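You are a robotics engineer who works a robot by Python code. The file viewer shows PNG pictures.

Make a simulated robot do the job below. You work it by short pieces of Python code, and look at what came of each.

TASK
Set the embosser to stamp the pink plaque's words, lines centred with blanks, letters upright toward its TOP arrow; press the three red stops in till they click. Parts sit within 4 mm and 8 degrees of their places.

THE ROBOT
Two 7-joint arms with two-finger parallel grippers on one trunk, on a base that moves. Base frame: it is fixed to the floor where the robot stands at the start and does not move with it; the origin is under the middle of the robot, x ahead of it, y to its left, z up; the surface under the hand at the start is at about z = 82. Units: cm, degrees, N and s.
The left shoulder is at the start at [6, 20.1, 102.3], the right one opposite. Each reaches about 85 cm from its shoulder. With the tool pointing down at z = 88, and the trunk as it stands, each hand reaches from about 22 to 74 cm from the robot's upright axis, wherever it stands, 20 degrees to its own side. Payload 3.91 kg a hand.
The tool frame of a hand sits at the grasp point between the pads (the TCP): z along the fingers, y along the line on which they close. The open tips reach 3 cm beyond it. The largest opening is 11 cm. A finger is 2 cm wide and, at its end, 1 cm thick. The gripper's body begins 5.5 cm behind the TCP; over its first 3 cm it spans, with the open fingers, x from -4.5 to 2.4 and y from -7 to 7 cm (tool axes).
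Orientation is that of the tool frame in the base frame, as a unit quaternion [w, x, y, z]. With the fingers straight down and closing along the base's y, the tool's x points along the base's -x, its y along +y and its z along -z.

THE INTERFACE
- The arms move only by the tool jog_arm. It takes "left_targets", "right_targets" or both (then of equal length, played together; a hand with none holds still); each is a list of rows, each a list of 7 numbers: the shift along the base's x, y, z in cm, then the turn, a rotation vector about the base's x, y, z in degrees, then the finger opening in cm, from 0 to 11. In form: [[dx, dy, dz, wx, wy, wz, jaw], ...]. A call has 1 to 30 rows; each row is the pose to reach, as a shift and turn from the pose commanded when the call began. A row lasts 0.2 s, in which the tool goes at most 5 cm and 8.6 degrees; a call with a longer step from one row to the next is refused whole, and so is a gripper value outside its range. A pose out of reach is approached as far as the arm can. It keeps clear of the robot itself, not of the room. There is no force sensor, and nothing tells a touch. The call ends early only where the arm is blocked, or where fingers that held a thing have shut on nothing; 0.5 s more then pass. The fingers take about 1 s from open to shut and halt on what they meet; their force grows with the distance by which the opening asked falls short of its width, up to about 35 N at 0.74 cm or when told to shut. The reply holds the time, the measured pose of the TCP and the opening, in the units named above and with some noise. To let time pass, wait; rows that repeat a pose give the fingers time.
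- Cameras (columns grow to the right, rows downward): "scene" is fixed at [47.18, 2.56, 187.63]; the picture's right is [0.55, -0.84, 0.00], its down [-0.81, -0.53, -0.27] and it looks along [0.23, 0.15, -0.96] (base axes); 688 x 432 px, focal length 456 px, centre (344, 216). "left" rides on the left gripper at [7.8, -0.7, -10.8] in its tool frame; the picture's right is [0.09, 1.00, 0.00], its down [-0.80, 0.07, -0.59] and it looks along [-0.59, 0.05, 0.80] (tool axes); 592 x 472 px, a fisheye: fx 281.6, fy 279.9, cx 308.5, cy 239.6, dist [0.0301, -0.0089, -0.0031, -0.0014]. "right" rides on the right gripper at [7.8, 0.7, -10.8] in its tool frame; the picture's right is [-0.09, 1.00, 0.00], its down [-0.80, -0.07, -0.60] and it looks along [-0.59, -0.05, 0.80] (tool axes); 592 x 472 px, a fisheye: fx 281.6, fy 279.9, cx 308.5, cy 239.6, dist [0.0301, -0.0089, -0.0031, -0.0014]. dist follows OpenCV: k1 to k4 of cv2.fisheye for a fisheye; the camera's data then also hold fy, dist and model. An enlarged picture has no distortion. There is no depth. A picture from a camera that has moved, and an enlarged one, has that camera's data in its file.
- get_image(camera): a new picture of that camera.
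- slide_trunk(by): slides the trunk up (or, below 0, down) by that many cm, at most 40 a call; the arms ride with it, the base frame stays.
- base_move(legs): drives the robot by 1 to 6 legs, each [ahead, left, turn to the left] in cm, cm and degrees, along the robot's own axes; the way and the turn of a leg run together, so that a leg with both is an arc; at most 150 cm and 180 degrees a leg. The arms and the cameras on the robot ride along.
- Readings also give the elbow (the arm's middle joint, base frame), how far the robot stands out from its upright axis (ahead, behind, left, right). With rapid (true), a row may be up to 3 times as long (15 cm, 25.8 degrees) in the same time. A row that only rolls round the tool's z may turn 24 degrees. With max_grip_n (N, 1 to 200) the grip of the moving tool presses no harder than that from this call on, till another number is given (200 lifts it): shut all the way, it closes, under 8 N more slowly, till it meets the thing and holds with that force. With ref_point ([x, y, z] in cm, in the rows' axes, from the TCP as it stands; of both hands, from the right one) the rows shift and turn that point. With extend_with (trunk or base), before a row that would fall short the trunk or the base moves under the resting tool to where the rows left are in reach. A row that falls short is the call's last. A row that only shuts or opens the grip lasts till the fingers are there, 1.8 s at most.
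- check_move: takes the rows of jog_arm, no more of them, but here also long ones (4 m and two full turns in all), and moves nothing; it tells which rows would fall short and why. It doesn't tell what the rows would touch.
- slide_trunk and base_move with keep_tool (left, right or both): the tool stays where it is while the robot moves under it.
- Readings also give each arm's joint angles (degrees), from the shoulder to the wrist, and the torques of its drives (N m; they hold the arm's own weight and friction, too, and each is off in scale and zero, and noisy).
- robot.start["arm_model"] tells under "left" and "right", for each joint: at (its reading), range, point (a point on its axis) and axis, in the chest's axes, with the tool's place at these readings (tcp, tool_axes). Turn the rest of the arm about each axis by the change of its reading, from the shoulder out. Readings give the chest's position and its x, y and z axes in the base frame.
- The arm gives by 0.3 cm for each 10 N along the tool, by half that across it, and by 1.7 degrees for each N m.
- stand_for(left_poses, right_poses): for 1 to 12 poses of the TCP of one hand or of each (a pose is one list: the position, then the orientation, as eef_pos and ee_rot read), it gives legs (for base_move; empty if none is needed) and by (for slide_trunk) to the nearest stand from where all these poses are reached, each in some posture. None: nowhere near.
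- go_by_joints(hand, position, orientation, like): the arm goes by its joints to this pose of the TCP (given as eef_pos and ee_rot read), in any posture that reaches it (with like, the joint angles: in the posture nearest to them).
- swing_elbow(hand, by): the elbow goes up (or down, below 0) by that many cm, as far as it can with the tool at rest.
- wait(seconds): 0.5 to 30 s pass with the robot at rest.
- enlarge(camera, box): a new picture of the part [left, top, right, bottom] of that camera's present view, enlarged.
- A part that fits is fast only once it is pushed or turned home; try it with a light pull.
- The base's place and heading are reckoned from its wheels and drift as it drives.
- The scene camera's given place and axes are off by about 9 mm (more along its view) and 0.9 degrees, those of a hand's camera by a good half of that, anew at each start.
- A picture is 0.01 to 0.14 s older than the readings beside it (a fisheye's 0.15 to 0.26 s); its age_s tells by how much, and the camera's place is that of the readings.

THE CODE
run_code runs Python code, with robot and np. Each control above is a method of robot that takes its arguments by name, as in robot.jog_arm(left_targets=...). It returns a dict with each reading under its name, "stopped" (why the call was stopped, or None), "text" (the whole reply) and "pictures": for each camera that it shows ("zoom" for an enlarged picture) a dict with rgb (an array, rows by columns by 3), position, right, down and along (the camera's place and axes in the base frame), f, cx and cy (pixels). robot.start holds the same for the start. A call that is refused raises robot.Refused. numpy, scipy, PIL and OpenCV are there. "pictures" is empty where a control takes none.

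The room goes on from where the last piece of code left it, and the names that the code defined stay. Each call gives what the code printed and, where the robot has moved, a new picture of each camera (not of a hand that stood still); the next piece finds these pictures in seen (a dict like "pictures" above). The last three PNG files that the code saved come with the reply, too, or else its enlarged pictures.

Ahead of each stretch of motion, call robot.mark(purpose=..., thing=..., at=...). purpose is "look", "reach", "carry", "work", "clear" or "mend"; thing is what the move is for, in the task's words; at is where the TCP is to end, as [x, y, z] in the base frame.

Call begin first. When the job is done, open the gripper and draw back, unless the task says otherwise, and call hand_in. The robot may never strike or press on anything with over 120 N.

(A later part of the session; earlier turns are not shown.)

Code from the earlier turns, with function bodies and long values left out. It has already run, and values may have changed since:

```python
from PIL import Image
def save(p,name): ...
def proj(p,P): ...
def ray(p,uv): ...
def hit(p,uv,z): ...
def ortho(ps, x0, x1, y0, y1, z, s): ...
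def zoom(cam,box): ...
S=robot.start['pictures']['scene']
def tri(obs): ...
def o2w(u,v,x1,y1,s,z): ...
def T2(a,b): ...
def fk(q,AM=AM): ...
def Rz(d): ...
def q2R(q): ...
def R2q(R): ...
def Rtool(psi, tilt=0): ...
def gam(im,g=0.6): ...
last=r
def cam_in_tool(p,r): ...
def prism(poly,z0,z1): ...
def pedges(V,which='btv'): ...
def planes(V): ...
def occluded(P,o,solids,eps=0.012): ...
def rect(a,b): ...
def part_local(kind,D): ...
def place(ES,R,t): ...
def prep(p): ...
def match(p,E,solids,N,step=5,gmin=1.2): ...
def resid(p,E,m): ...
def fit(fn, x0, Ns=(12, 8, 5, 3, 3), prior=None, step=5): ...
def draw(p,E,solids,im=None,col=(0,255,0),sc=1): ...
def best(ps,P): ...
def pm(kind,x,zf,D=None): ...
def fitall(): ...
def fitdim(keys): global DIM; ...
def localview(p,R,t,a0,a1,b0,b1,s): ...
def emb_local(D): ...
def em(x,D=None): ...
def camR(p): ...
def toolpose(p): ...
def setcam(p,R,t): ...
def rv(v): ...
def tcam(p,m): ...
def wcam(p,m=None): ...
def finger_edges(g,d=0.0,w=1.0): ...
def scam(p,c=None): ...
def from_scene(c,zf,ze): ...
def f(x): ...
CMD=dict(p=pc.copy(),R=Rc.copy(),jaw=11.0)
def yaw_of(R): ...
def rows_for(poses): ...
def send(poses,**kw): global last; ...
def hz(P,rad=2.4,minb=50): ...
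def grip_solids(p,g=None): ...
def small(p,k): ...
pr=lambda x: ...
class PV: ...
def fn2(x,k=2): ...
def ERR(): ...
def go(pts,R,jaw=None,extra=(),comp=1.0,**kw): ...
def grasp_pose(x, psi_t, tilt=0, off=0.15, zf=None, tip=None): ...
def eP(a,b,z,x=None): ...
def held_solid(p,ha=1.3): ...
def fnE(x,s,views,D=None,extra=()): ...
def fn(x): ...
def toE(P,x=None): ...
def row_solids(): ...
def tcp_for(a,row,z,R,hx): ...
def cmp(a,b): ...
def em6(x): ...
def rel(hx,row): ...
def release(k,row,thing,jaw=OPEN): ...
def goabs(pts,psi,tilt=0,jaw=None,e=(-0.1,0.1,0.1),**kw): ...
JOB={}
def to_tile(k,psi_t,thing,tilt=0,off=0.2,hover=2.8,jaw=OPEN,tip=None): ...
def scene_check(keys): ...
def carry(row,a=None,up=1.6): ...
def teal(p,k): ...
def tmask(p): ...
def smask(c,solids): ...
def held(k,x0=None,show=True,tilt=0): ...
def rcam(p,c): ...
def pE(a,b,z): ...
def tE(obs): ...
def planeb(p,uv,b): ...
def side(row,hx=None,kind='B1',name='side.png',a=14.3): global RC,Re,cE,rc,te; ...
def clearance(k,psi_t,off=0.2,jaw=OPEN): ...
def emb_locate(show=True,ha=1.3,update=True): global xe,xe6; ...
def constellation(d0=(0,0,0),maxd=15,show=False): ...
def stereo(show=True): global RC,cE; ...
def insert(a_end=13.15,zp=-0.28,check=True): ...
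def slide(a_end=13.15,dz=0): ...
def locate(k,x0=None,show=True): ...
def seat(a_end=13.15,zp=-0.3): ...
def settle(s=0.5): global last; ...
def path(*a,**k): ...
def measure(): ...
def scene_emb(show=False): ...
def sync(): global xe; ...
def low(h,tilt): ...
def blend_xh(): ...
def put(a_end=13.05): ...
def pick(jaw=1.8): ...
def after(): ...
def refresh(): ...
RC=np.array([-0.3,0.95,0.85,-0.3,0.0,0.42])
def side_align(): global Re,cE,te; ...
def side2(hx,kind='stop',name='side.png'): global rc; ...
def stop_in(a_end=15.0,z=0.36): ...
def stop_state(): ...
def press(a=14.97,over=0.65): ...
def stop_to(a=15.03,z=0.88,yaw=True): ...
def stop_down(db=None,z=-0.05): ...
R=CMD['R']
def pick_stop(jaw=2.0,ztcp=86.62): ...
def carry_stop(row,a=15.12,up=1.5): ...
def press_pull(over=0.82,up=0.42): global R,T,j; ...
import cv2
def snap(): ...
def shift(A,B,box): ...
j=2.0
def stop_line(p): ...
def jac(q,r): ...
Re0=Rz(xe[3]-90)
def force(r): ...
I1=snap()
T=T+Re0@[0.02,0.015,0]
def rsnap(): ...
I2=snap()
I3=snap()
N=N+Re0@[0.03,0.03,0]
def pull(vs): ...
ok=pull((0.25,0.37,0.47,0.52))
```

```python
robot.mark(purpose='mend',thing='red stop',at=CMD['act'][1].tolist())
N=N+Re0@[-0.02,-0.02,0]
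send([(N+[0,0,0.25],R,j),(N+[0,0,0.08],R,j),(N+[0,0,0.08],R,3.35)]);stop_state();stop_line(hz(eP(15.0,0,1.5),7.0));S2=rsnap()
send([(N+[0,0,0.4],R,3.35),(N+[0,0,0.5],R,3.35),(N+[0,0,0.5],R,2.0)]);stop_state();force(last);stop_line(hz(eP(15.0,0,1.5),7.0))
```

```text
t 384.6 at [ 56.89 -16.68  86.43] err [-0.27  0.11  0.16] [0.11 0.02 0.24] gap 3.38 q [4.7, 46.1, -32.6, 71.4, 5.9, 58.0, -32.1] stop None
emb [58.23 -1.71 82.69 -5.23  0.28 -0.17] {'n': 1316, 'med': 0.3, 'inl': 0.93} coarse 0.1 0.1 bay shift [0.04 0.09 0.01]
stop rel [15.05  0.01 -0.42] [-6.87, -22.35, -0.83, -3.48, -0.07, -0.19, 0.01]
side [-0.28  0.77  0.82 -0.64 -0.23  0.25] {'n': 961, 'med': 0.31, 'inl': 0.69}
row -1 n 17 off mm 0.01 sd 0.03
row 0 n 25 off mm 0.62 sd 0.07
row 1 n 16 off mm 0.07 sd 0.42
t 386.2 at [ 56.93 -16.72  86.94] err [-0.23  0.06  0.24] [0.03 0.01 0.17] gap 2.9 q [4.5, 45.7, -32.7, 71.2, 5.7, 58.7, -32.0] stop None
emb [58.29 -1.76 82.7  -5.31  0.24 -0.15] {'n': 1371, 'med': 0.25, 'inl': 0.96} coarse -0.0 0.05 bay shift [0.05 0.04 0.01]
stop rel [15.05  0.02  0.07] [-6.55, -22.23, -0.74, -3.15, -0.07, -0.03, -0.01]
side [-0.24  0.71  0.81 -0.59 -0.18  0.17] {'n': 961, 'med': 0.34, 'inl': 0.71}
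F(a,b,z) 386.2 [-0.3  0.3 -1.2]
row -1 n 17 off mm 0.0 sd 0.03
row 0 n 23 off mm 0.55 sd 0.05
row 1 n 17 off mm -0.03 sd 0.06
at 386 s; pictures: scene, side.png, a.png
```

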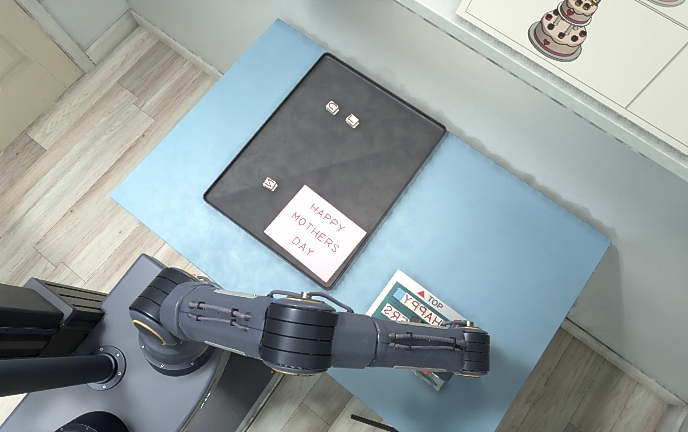

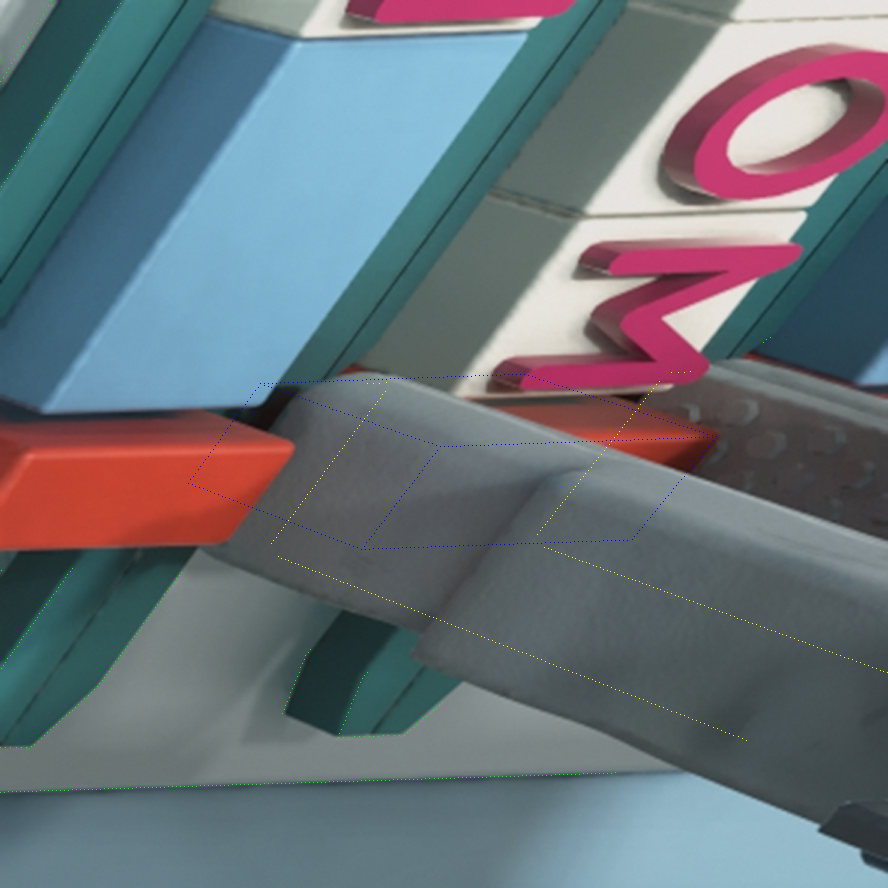

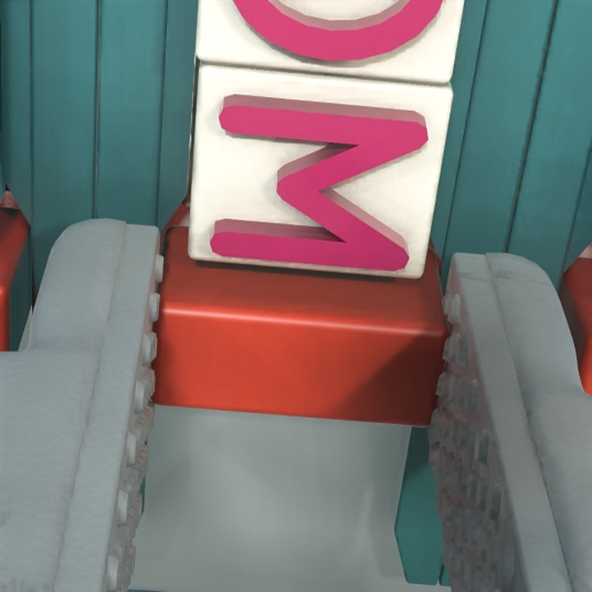

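```python
j=2.0;M0=CMD['p'].copy();M=M0+Re0@[-0.01,-0.02,0];d=Re0@[0,0.04,0]
JOB['xh']=np.array([-0.03,-0.01,4.2,0,0,0])
robot.mark(purpose='work',thing='red stop',at=(CMD['act'][1]-[0,0,0.06]).tolist())
send([(M+d*f+[0,0,v],R,j) for f,v in ((0.5,0.5),(1,1.3),(1,1.7),(1,1.5),(1,1.05),(0.8,0.65),(0.3,0.33),(0,0.1),(0,0.02))]);stop_state();force(last)
assert JOB['end'][2]<0.3 and abs(JOB['end'][1])<0.1
send([(M-[0,0,1.02*f],R,j) for f in (0.2,0.5,0.82,1)]);stop_state();I1=snap();force(last)
stop_line(hz(eP(15.0,0,1.5),7.0))
send([(M+[0,0,v],R,j) for v in (-0.7,-0.42,-0.3)]);force(last);stop_state();I2=snap()
stop_line(hz(eP(15.0,0,1.5),7.0));print(shift(I1,I2,(215,150,400,290)))
```

```text
t 388.3 at [ 56.96 -16.62  86.87] err [-0.18  0.16  0.15] [0.02 0.18 0.26] gap 2.9 q [4.7, 45.5, -32.4, 71.4, 5.6, 58.6, -32.1] stop None
emb [58.29 -1.71 82.65 -5.21  0.08 -0.24] {'n': 1139, 'med': 0.25, 'inl': 0.99} coarse -0.15 0.05 bay shift [-0.06  0.02 -0.05]
stop rel [15.    0.01  0.02] [-4.97, -21.29, -1.34, -3.52, -0.3, 0.02, -0.07]
side [-0.2   0.74  0.74 -0.61 -0.05  0.26] {'n': 947, 'med': 0.34, 'inl': 0.73}
F(a,b,z) 388.3 [-0.8  2.2 -1.7]
t 389.4 at [ 56.84 -16.75  86.67] err [-0.3   0.02  0.99] [-0.17  0.04  0.31] gap 2.9 q [4.9, 45.9, -32.2, 71.1, 5.6, 58.4, -32.0] stop None
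emb [58.22 -1.78 82.56 -5.2   0.14 -0.26] {'n': 1555, 'med': 0.25, 'inl': 0.97} coarse 0.05 -0.05 bay shift [ 0.08 -0.06 -0.09]
stop rel [15.07 -0.02 -0.08] [-1.74, -8.75, -0.63, 0.06, -0.17, -0.33, -0.04]
side [-0.37  1.02  0.62 -0.6   0.03  0.39] {'n': 975, 'med': 0.33, 'inl': 0.67}
F(a,b,z) 389.4 [  1.5   2.7 -23. ]
row -1 n 17 off mm 0.0 sd 0.03
row 0 n 22 off mm 0.02 sd 0.03
row 1 n 17 off mm -0.04 sd 0.06
t 390.2 at [ 56.96 -16.69  86.77] err [-0.18  0.08  0.37] [0.3  0.14 0.36] gap 2.9 q [4.8, 45.9, -32.2, 70.9, 5.5, 58.9, -31.8] stop None
F(a,b,z) 390.2 [ 2.   2.3 -4.3]
emb [58.3  -1.7  82.65 -5.14  0.13 -0.02] {'n': 1354, 'med': 0.27, 'inl': 0.97} coarse -0.05 0.1 bay shift [-0.09  0.1   0.09]
stop rel [15.07 -0.02 -0.08] [-5.3, -20.54, -0.73, -3.84, -0.09, -0.61, -0.05]
side [-0.31  0.9   0.64 -0.4   0.02  0.37] {'n': 975, 'med': 0.36, 'inl': 0.68}
row -1 n 17 off mm -0.0 sd 0.02
row 0 n 22 off mm 0.08 sd 0.05
row 1 n 17 off mm -0.02 sd 0.06
(np.int64(0), np.int64(-1), 0.998)
at 390 s; pictures: scene, side.png, a.png
```

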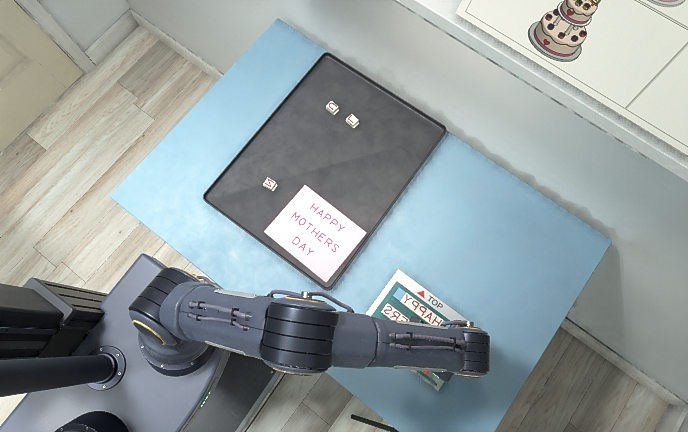

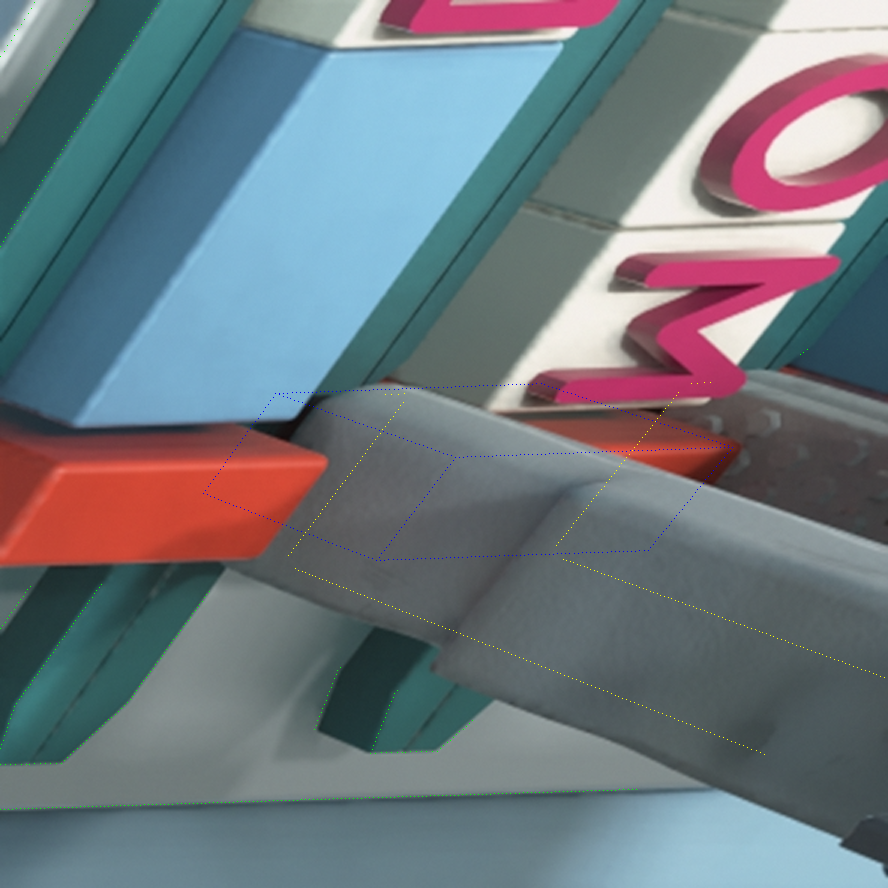

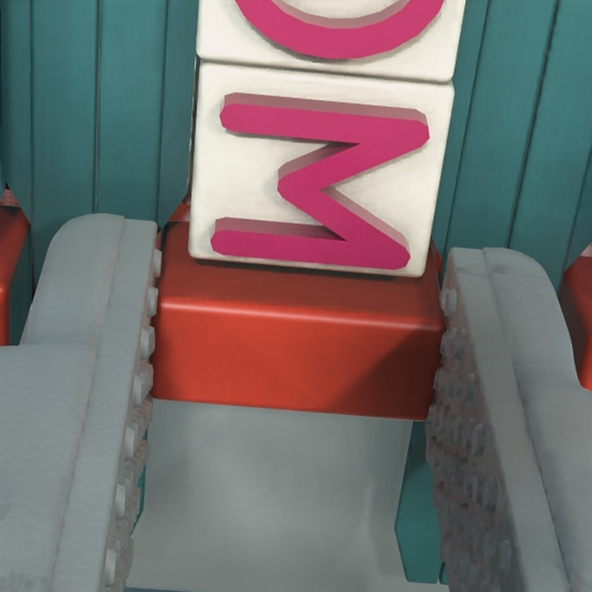

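```python
N=M+Re0@[-0.02,-0.04,0]
send([(N+[0,0,v],R,j) for v in (-0.18,-0.08,-0.02)]);force(last);settle();force(last);stop_state();I3=snap()
stop_line(hz(eP(15.0,0,1.5),7.0));print(shift(I1,I3,(215,150,400,290)))
```

```text
t 390.9 at [ 56.97 -16.69  86.77] err [-0.13  0.06  0.09] [0.29 0.15 0.37] gap 2.9 q [4.8, 45.8, -32.2, 71.0, 5.4, 58.9, -31.8] stop None
F(a,b,z) 390.9 [1.2 1.5 0.4]
t 391.4 [ 56.97 -16.7   86.77] [4.8, 45.8, -32.2, 71.0, 5.4, 58.8, -31.8]
F(a,b,z) 391.4 [ 0.9  1.6 -0.4]
emb [58.33 -1.7  82.65 -5.16  0.04 -0.11] {'n': 1157, 'med': 0.22, 'inl': 0.97} coarse -0.0 0.0 bay shift [ 0.    0.02 -0.  ]
stop rel [15.07 -0.02 -0.08] [-6.3, -23.21, -0.94, -3.92, -0.15, -0.43, -0.04]
side [-0.29  0.89  0.69 -0.44  0.06  0.31] {'n': 959, 'med': 0.33, 'inl': 0.71}
row -1 n 17 off mm 0.0 sd 0.02
row 0 n 22 off mm 0.09 sd 0.05
row 1 n 17 off mm -0.02 sd 0.06
(np.int64(0), np.int64(-1), 0.998)
at 391 s; pictures: scene, side.png, a.png
```

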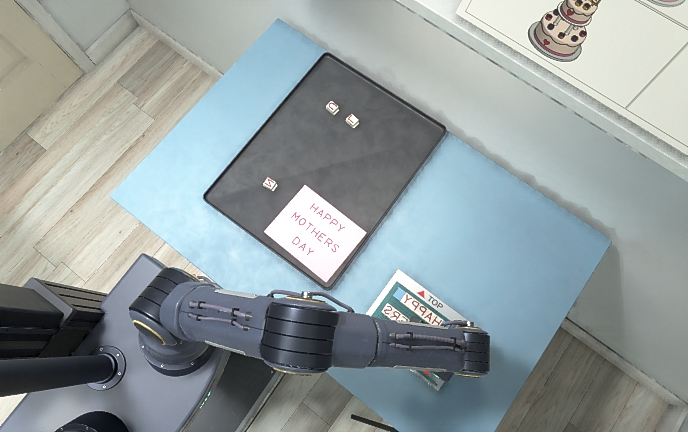

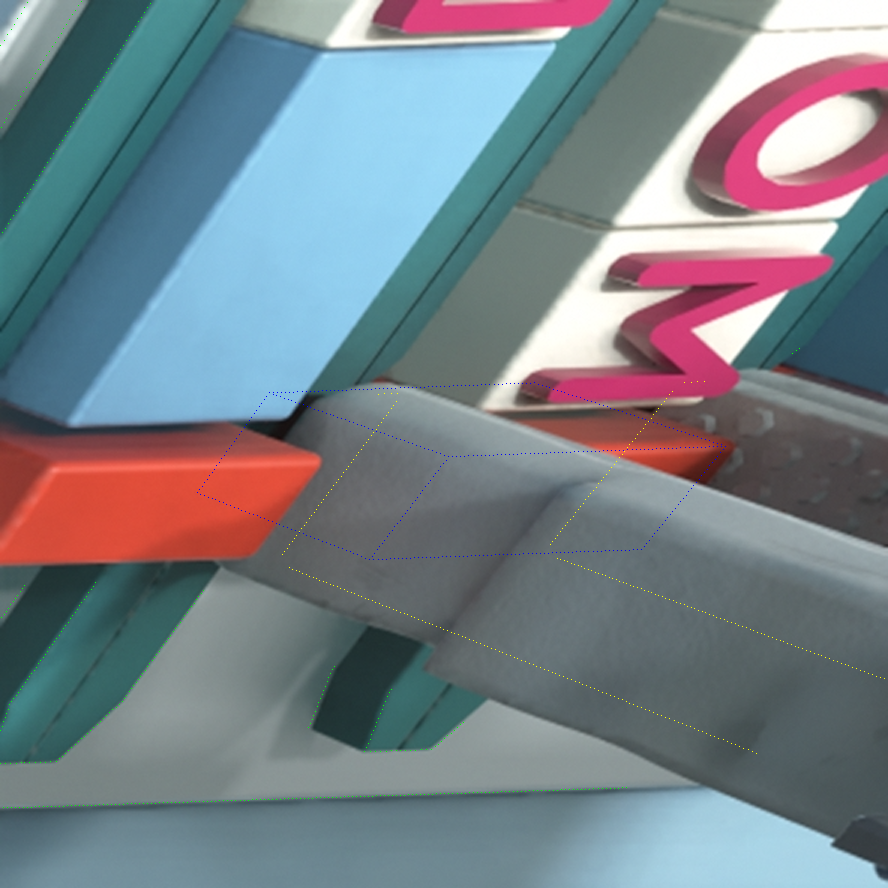

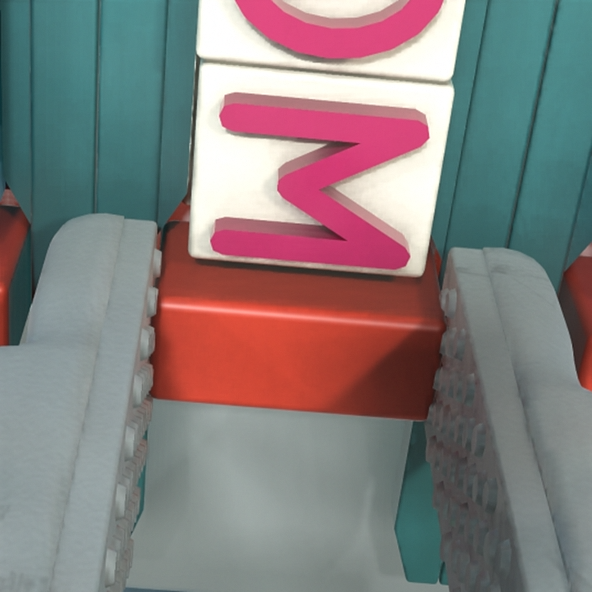

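```python
robot.mark(purpose='clear',thing='red stop',at=CMD['act'][1].tolist())
send([(CMD['p'],R,3.35)]);force(last);stop_state()
stop_line(hz(eP(15.0,0,1.5),7.0));S3=rsnap()
Image.fromarray(np.hstack([S2,S3])).save('cmp.png')
```

```text
t 392.4 at [ 56.94 -16.79  86.81] err [-0.16 -0.03  0.13] [-0.14 -0.11  0.3 ] gap 3.36 q [4.7, 45.7, -32.3, 71.2, 5.4, 58.4, -31.7] stop None
F(a,b,z) 392.4 [-0.5 -0.3  1. ]
emb [58.22 -1.72 82.69 -5.16  0.19 -0.14] {'n': 1780, 'med': 0.3, 'inl': 0.97} coarse 0.05 -0.1 bay shift [ 0.03 -0.1   0.03]
stop rel [15.16  0.08 -0.08] [-7.38, -23.49, -0.76, -3.38, -0.03, 0.01, 0.01]
side [-0.41  0.87  0.72 -0.47 -0.08  0.28] {'n': 967, 'med': 0.33, 'inl': 0.69}
row -1 n 17 off mm 0.02 sd 0.02
row 0 n 25 off mm 0.15 sd 0.05
row 1 n 17 off mm 0.23 sd 0.73
at 392 s; pictures: scene, left, side.png, a.png, cmp.png
```

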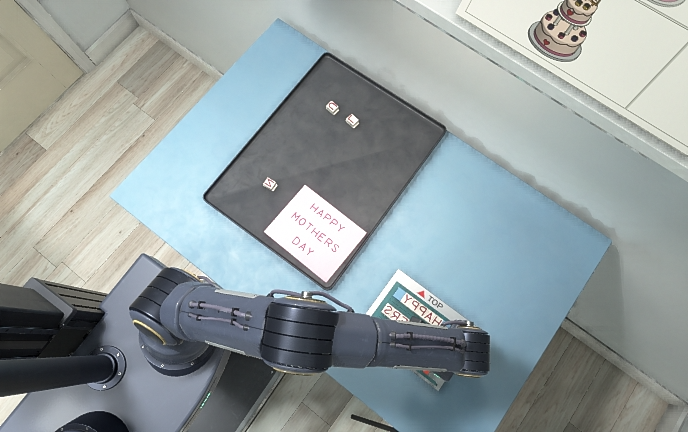

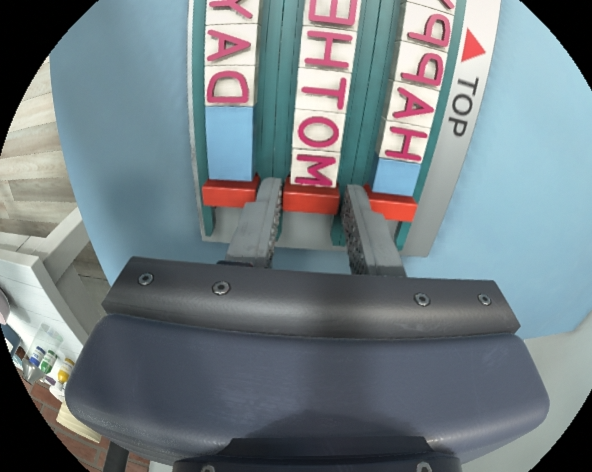

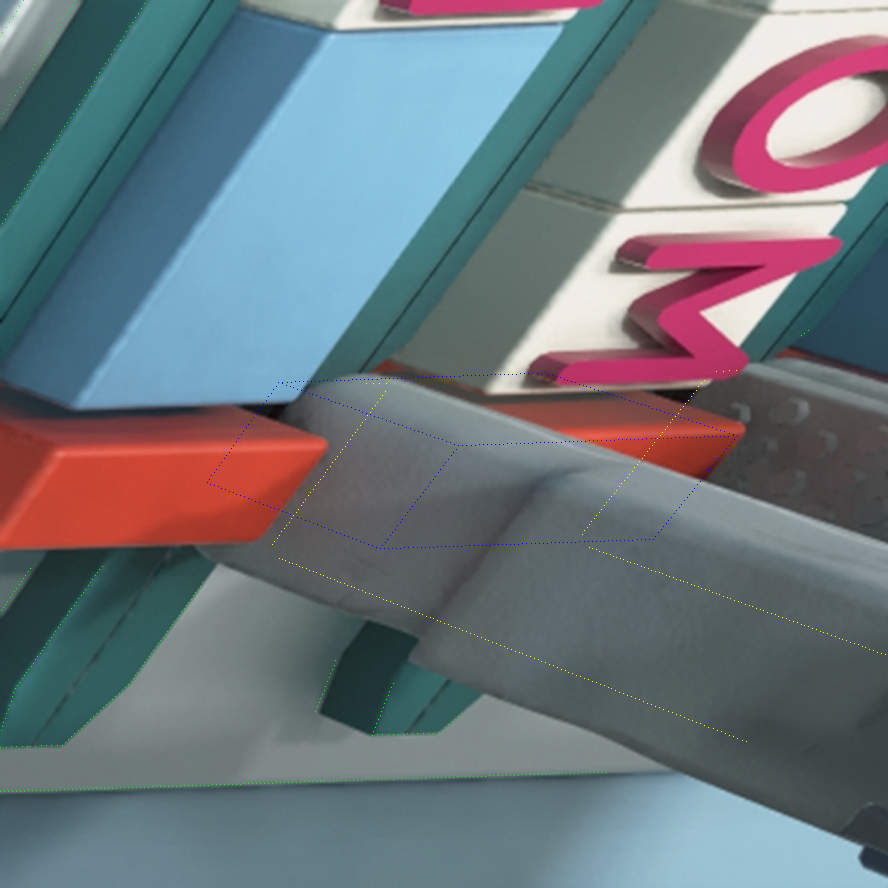

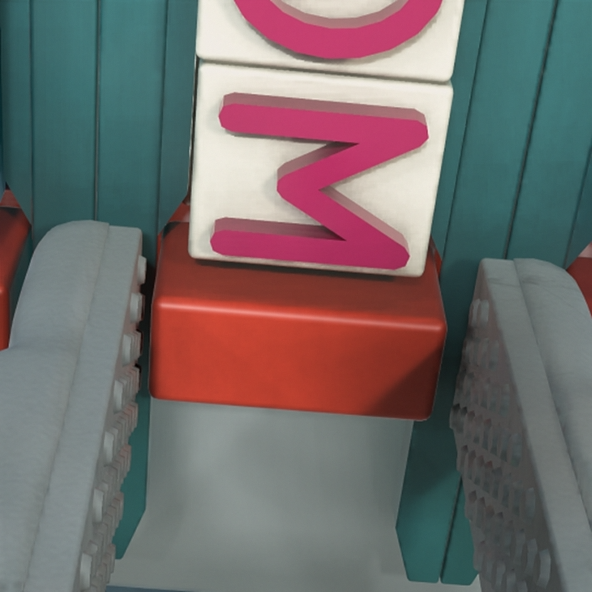

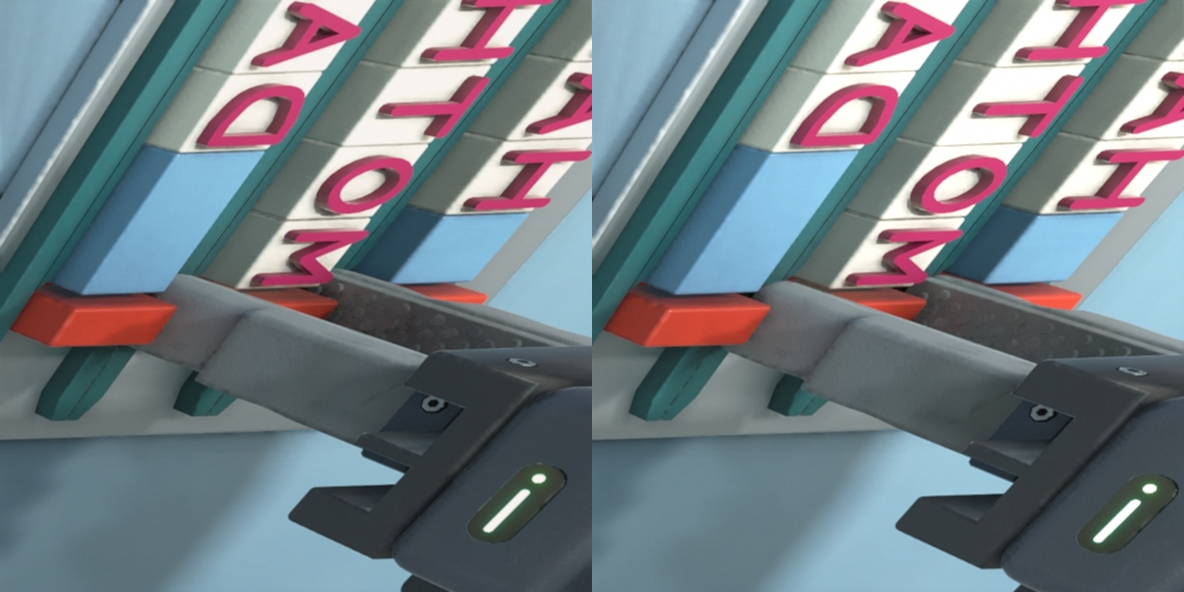

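```python
p0=CMD['p'].copy();F=np.array([50.,22.,104.])
robot.mark(purpose='clear',thing='embosser',at=F.tolist())
goabs([p0+Re0@[0,-0.25,7.0],p0+[-1,4,13],F],35,0,jaw=9.0,rot=(0.2,0.95),jw=(0.2,0.7))
scene_emb(True)
c_=RC;R0r=robot.get_image(camera='right')['pictures']['right'];u=proj(rcam(R0r,RC),eP(14.5,0,1.2))
SR=zoom('right',[u[0]-30,u[1]-30,u[0]+30,u[1]+30]);Image.fromarray(SR['rgb']).resize((1184,1184),Image.BICUBIC).save('side.png')
u=proj(scam(S),eP(9,1,1));ZS=zoom('scene',[u[0]-100,u[1]-63,u[0]+100,u[1]+63]);Image.fromarray(ZS['rgb']).resize((1376,864),Image.BICUBIC).save('z.png')
```

```text
t 395.7 at [ 49.89  21.84 104.01] err [-0.21 -0.06  0.11] [0.   0.14 0.07] gap 9.08 q [-15.7, -42.6, -19.3, 129.0, -32.8, 92.0, 37.9] stop None
scene emb [57.98 -2.27 -5.13] {'n': 1447, 'med': 0.14, 'inl': 0.98} moved since start [-0.18  1.2   0.22]
Traceback (most recent call last):
  File "code146", line 6, in <module>
    SR=zoom('right',[u[0]-30,u[1]-30,u[0]+30,u[1]+30]);Image.fromarray(SR['rgb']).resize((1184,1184),Image.BICUBIC).save('side.png')
  File "code2", line 37, in zoom
    return robot.enlarge(camera=cam,box=[int(round(b)) for b in box])['pictures']['zoom']
           ~~~~~~~~~~~~~^^^^^^^^^^^^^^^^^^^^^^^^^^^^^^^^^^^^^^^^^^^^^
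Refused: 599 is not a number from 0 to 592
at 396 s; pictures: scene, left, state.png
```

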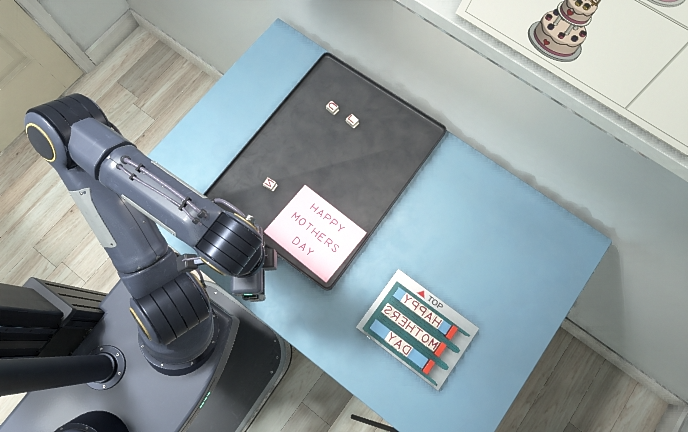

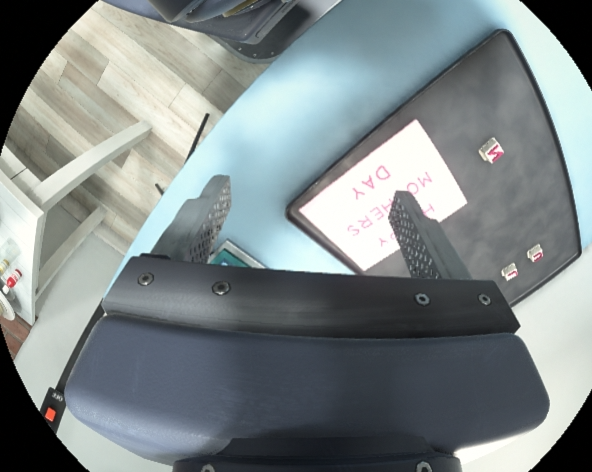

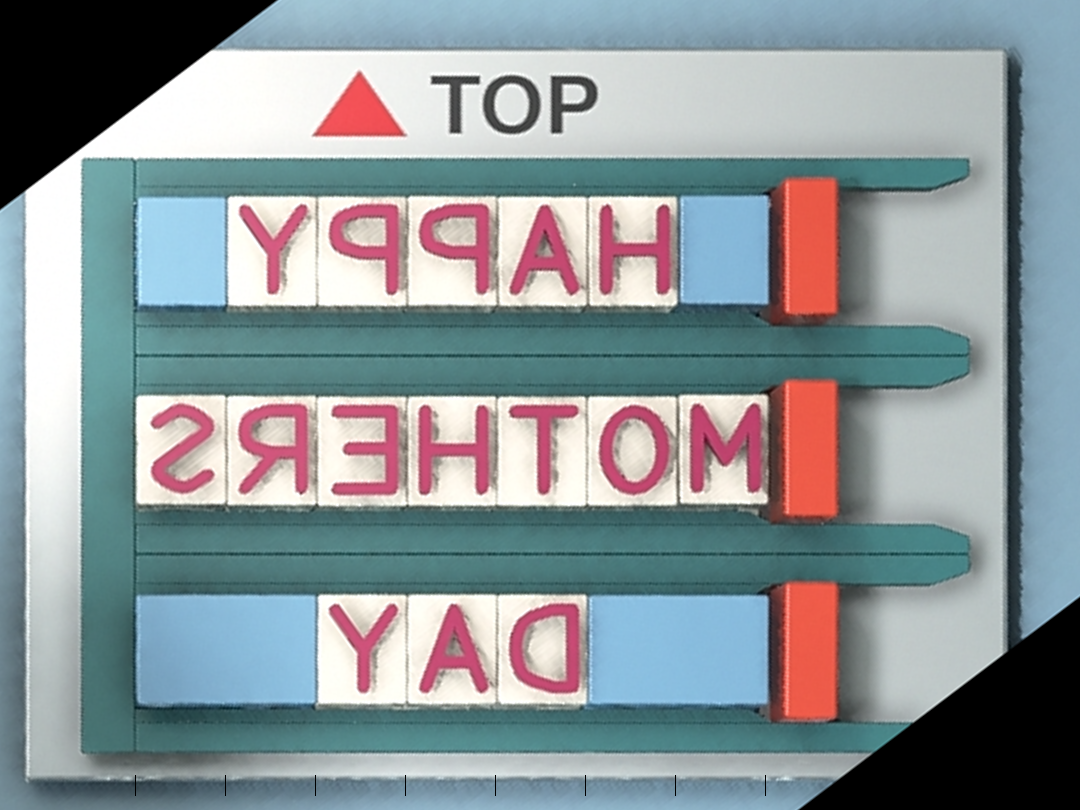

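```python
u=proj(rcam(R0r,RC),eP(15,0,1.2));SR=zoom('right',[592-46,u[1]-23,592,u[1]+23]);Image.fromarray(SR['rgb']).resize((1184,1184),Image.BICUBIC).save('side.png')
I=SR['rgb'].astype(float);red=I[...,0]-0.5*(I[...,1]+I[...,2]);m=((red>60)&(I[...,2]<I[...,1]+8)).astype(np.uint8)
n,lab,st,cen=cv2.connectedComponentsWithStats(m);ids=sorted([i for i in range(1,n) if st[i,4]>1500],key=lambda i:cen[i,0]);P=[]
for i in ids:
    x,y,w,h,_=st[i];pts=[]
    for uu in range(x,x+w):
        vs=np.where(lab[:,uu]==i)[0];v=vs.max();col=red[v-8:v+9,uu];th=0.5*(col[:3].mean()+col[-3:].mean());k=np.where(col<th)[0]
        if len(k) and k[0]>0: k=k[0];pts.append((uu,v-8+k-1+(col[k-1]-th)/(col[k-1]-col[k])))
    pts=np.array(pts);q=pts[:,1]+0.03*pts[:,0];pts=pts[q>q.max()-1.2][4:-4];P.append(pts);print(st[i],len(pts))
ref=np.vstack([P[0],P[-1]]);k=np.polyfit(ref[:,0],ref[:,1],1)
for p in P:print('px off',np.median(p[:,1]-np.polyval(k,p[:,0])).round(2))
print('px per mm of height',round(float(np.diff([proj(rcam(SR,RC),eP(15.6,0,z))[1] for z in (2,2.1)])[0]),2))
scene_check(['U','L','N'])
u=proj(scam(S),[63,12,83]);ZS=zoom('scene',[250,175,500,400]);Image.fromarray(ZS['rgb']).save('z.png')
```

```text
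[  34  301  156   52 5939] 90
[ 196  297  144   51 5212] 88
[ 343  296  144   47 5227] 43
px off 0.01
px off -0.1
px off -0.05
px per mm of height 1.23
scene U [-0.    0.01  0.01] {'n': 86, 'med': 0.44, 'inl': 0.98}
scene L [-0.    0.    0.31] {'n': 86, 'med': 0.52, 'inl': 0.87}
scene N [ 0.    0.01 -0.01] {'n': 88, 'med': 0.27, 'inl': 0.94}
at 396 s; pictures: side.png, z.png
```

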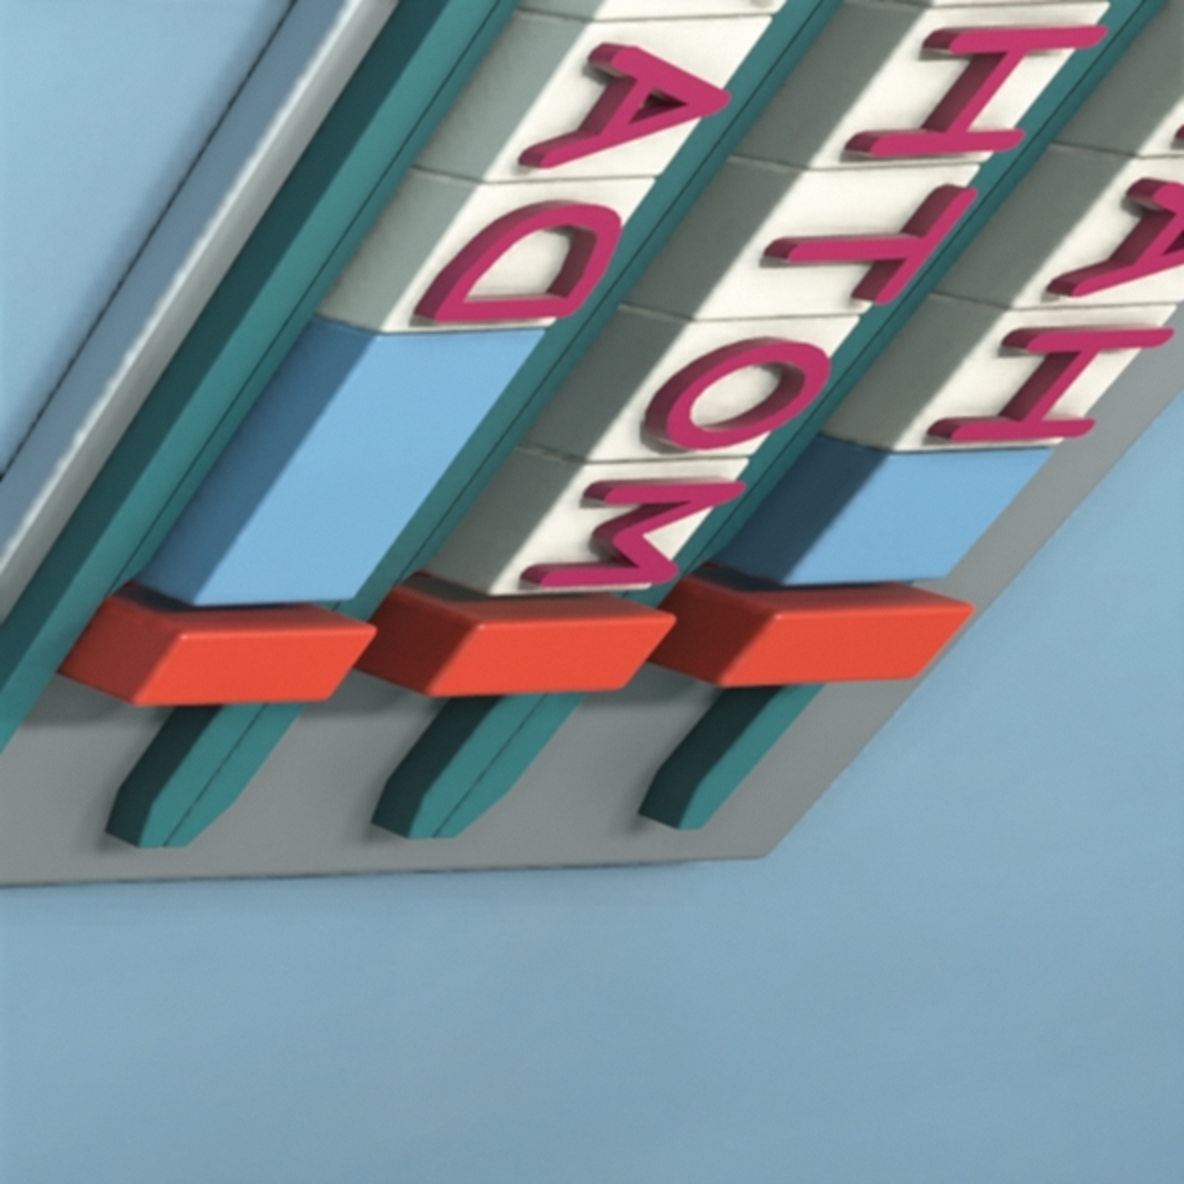

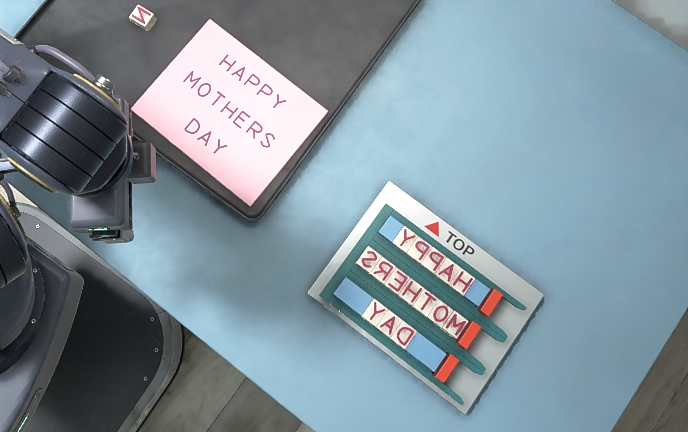

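Request:
hand_in()

```text
Handed in.
```

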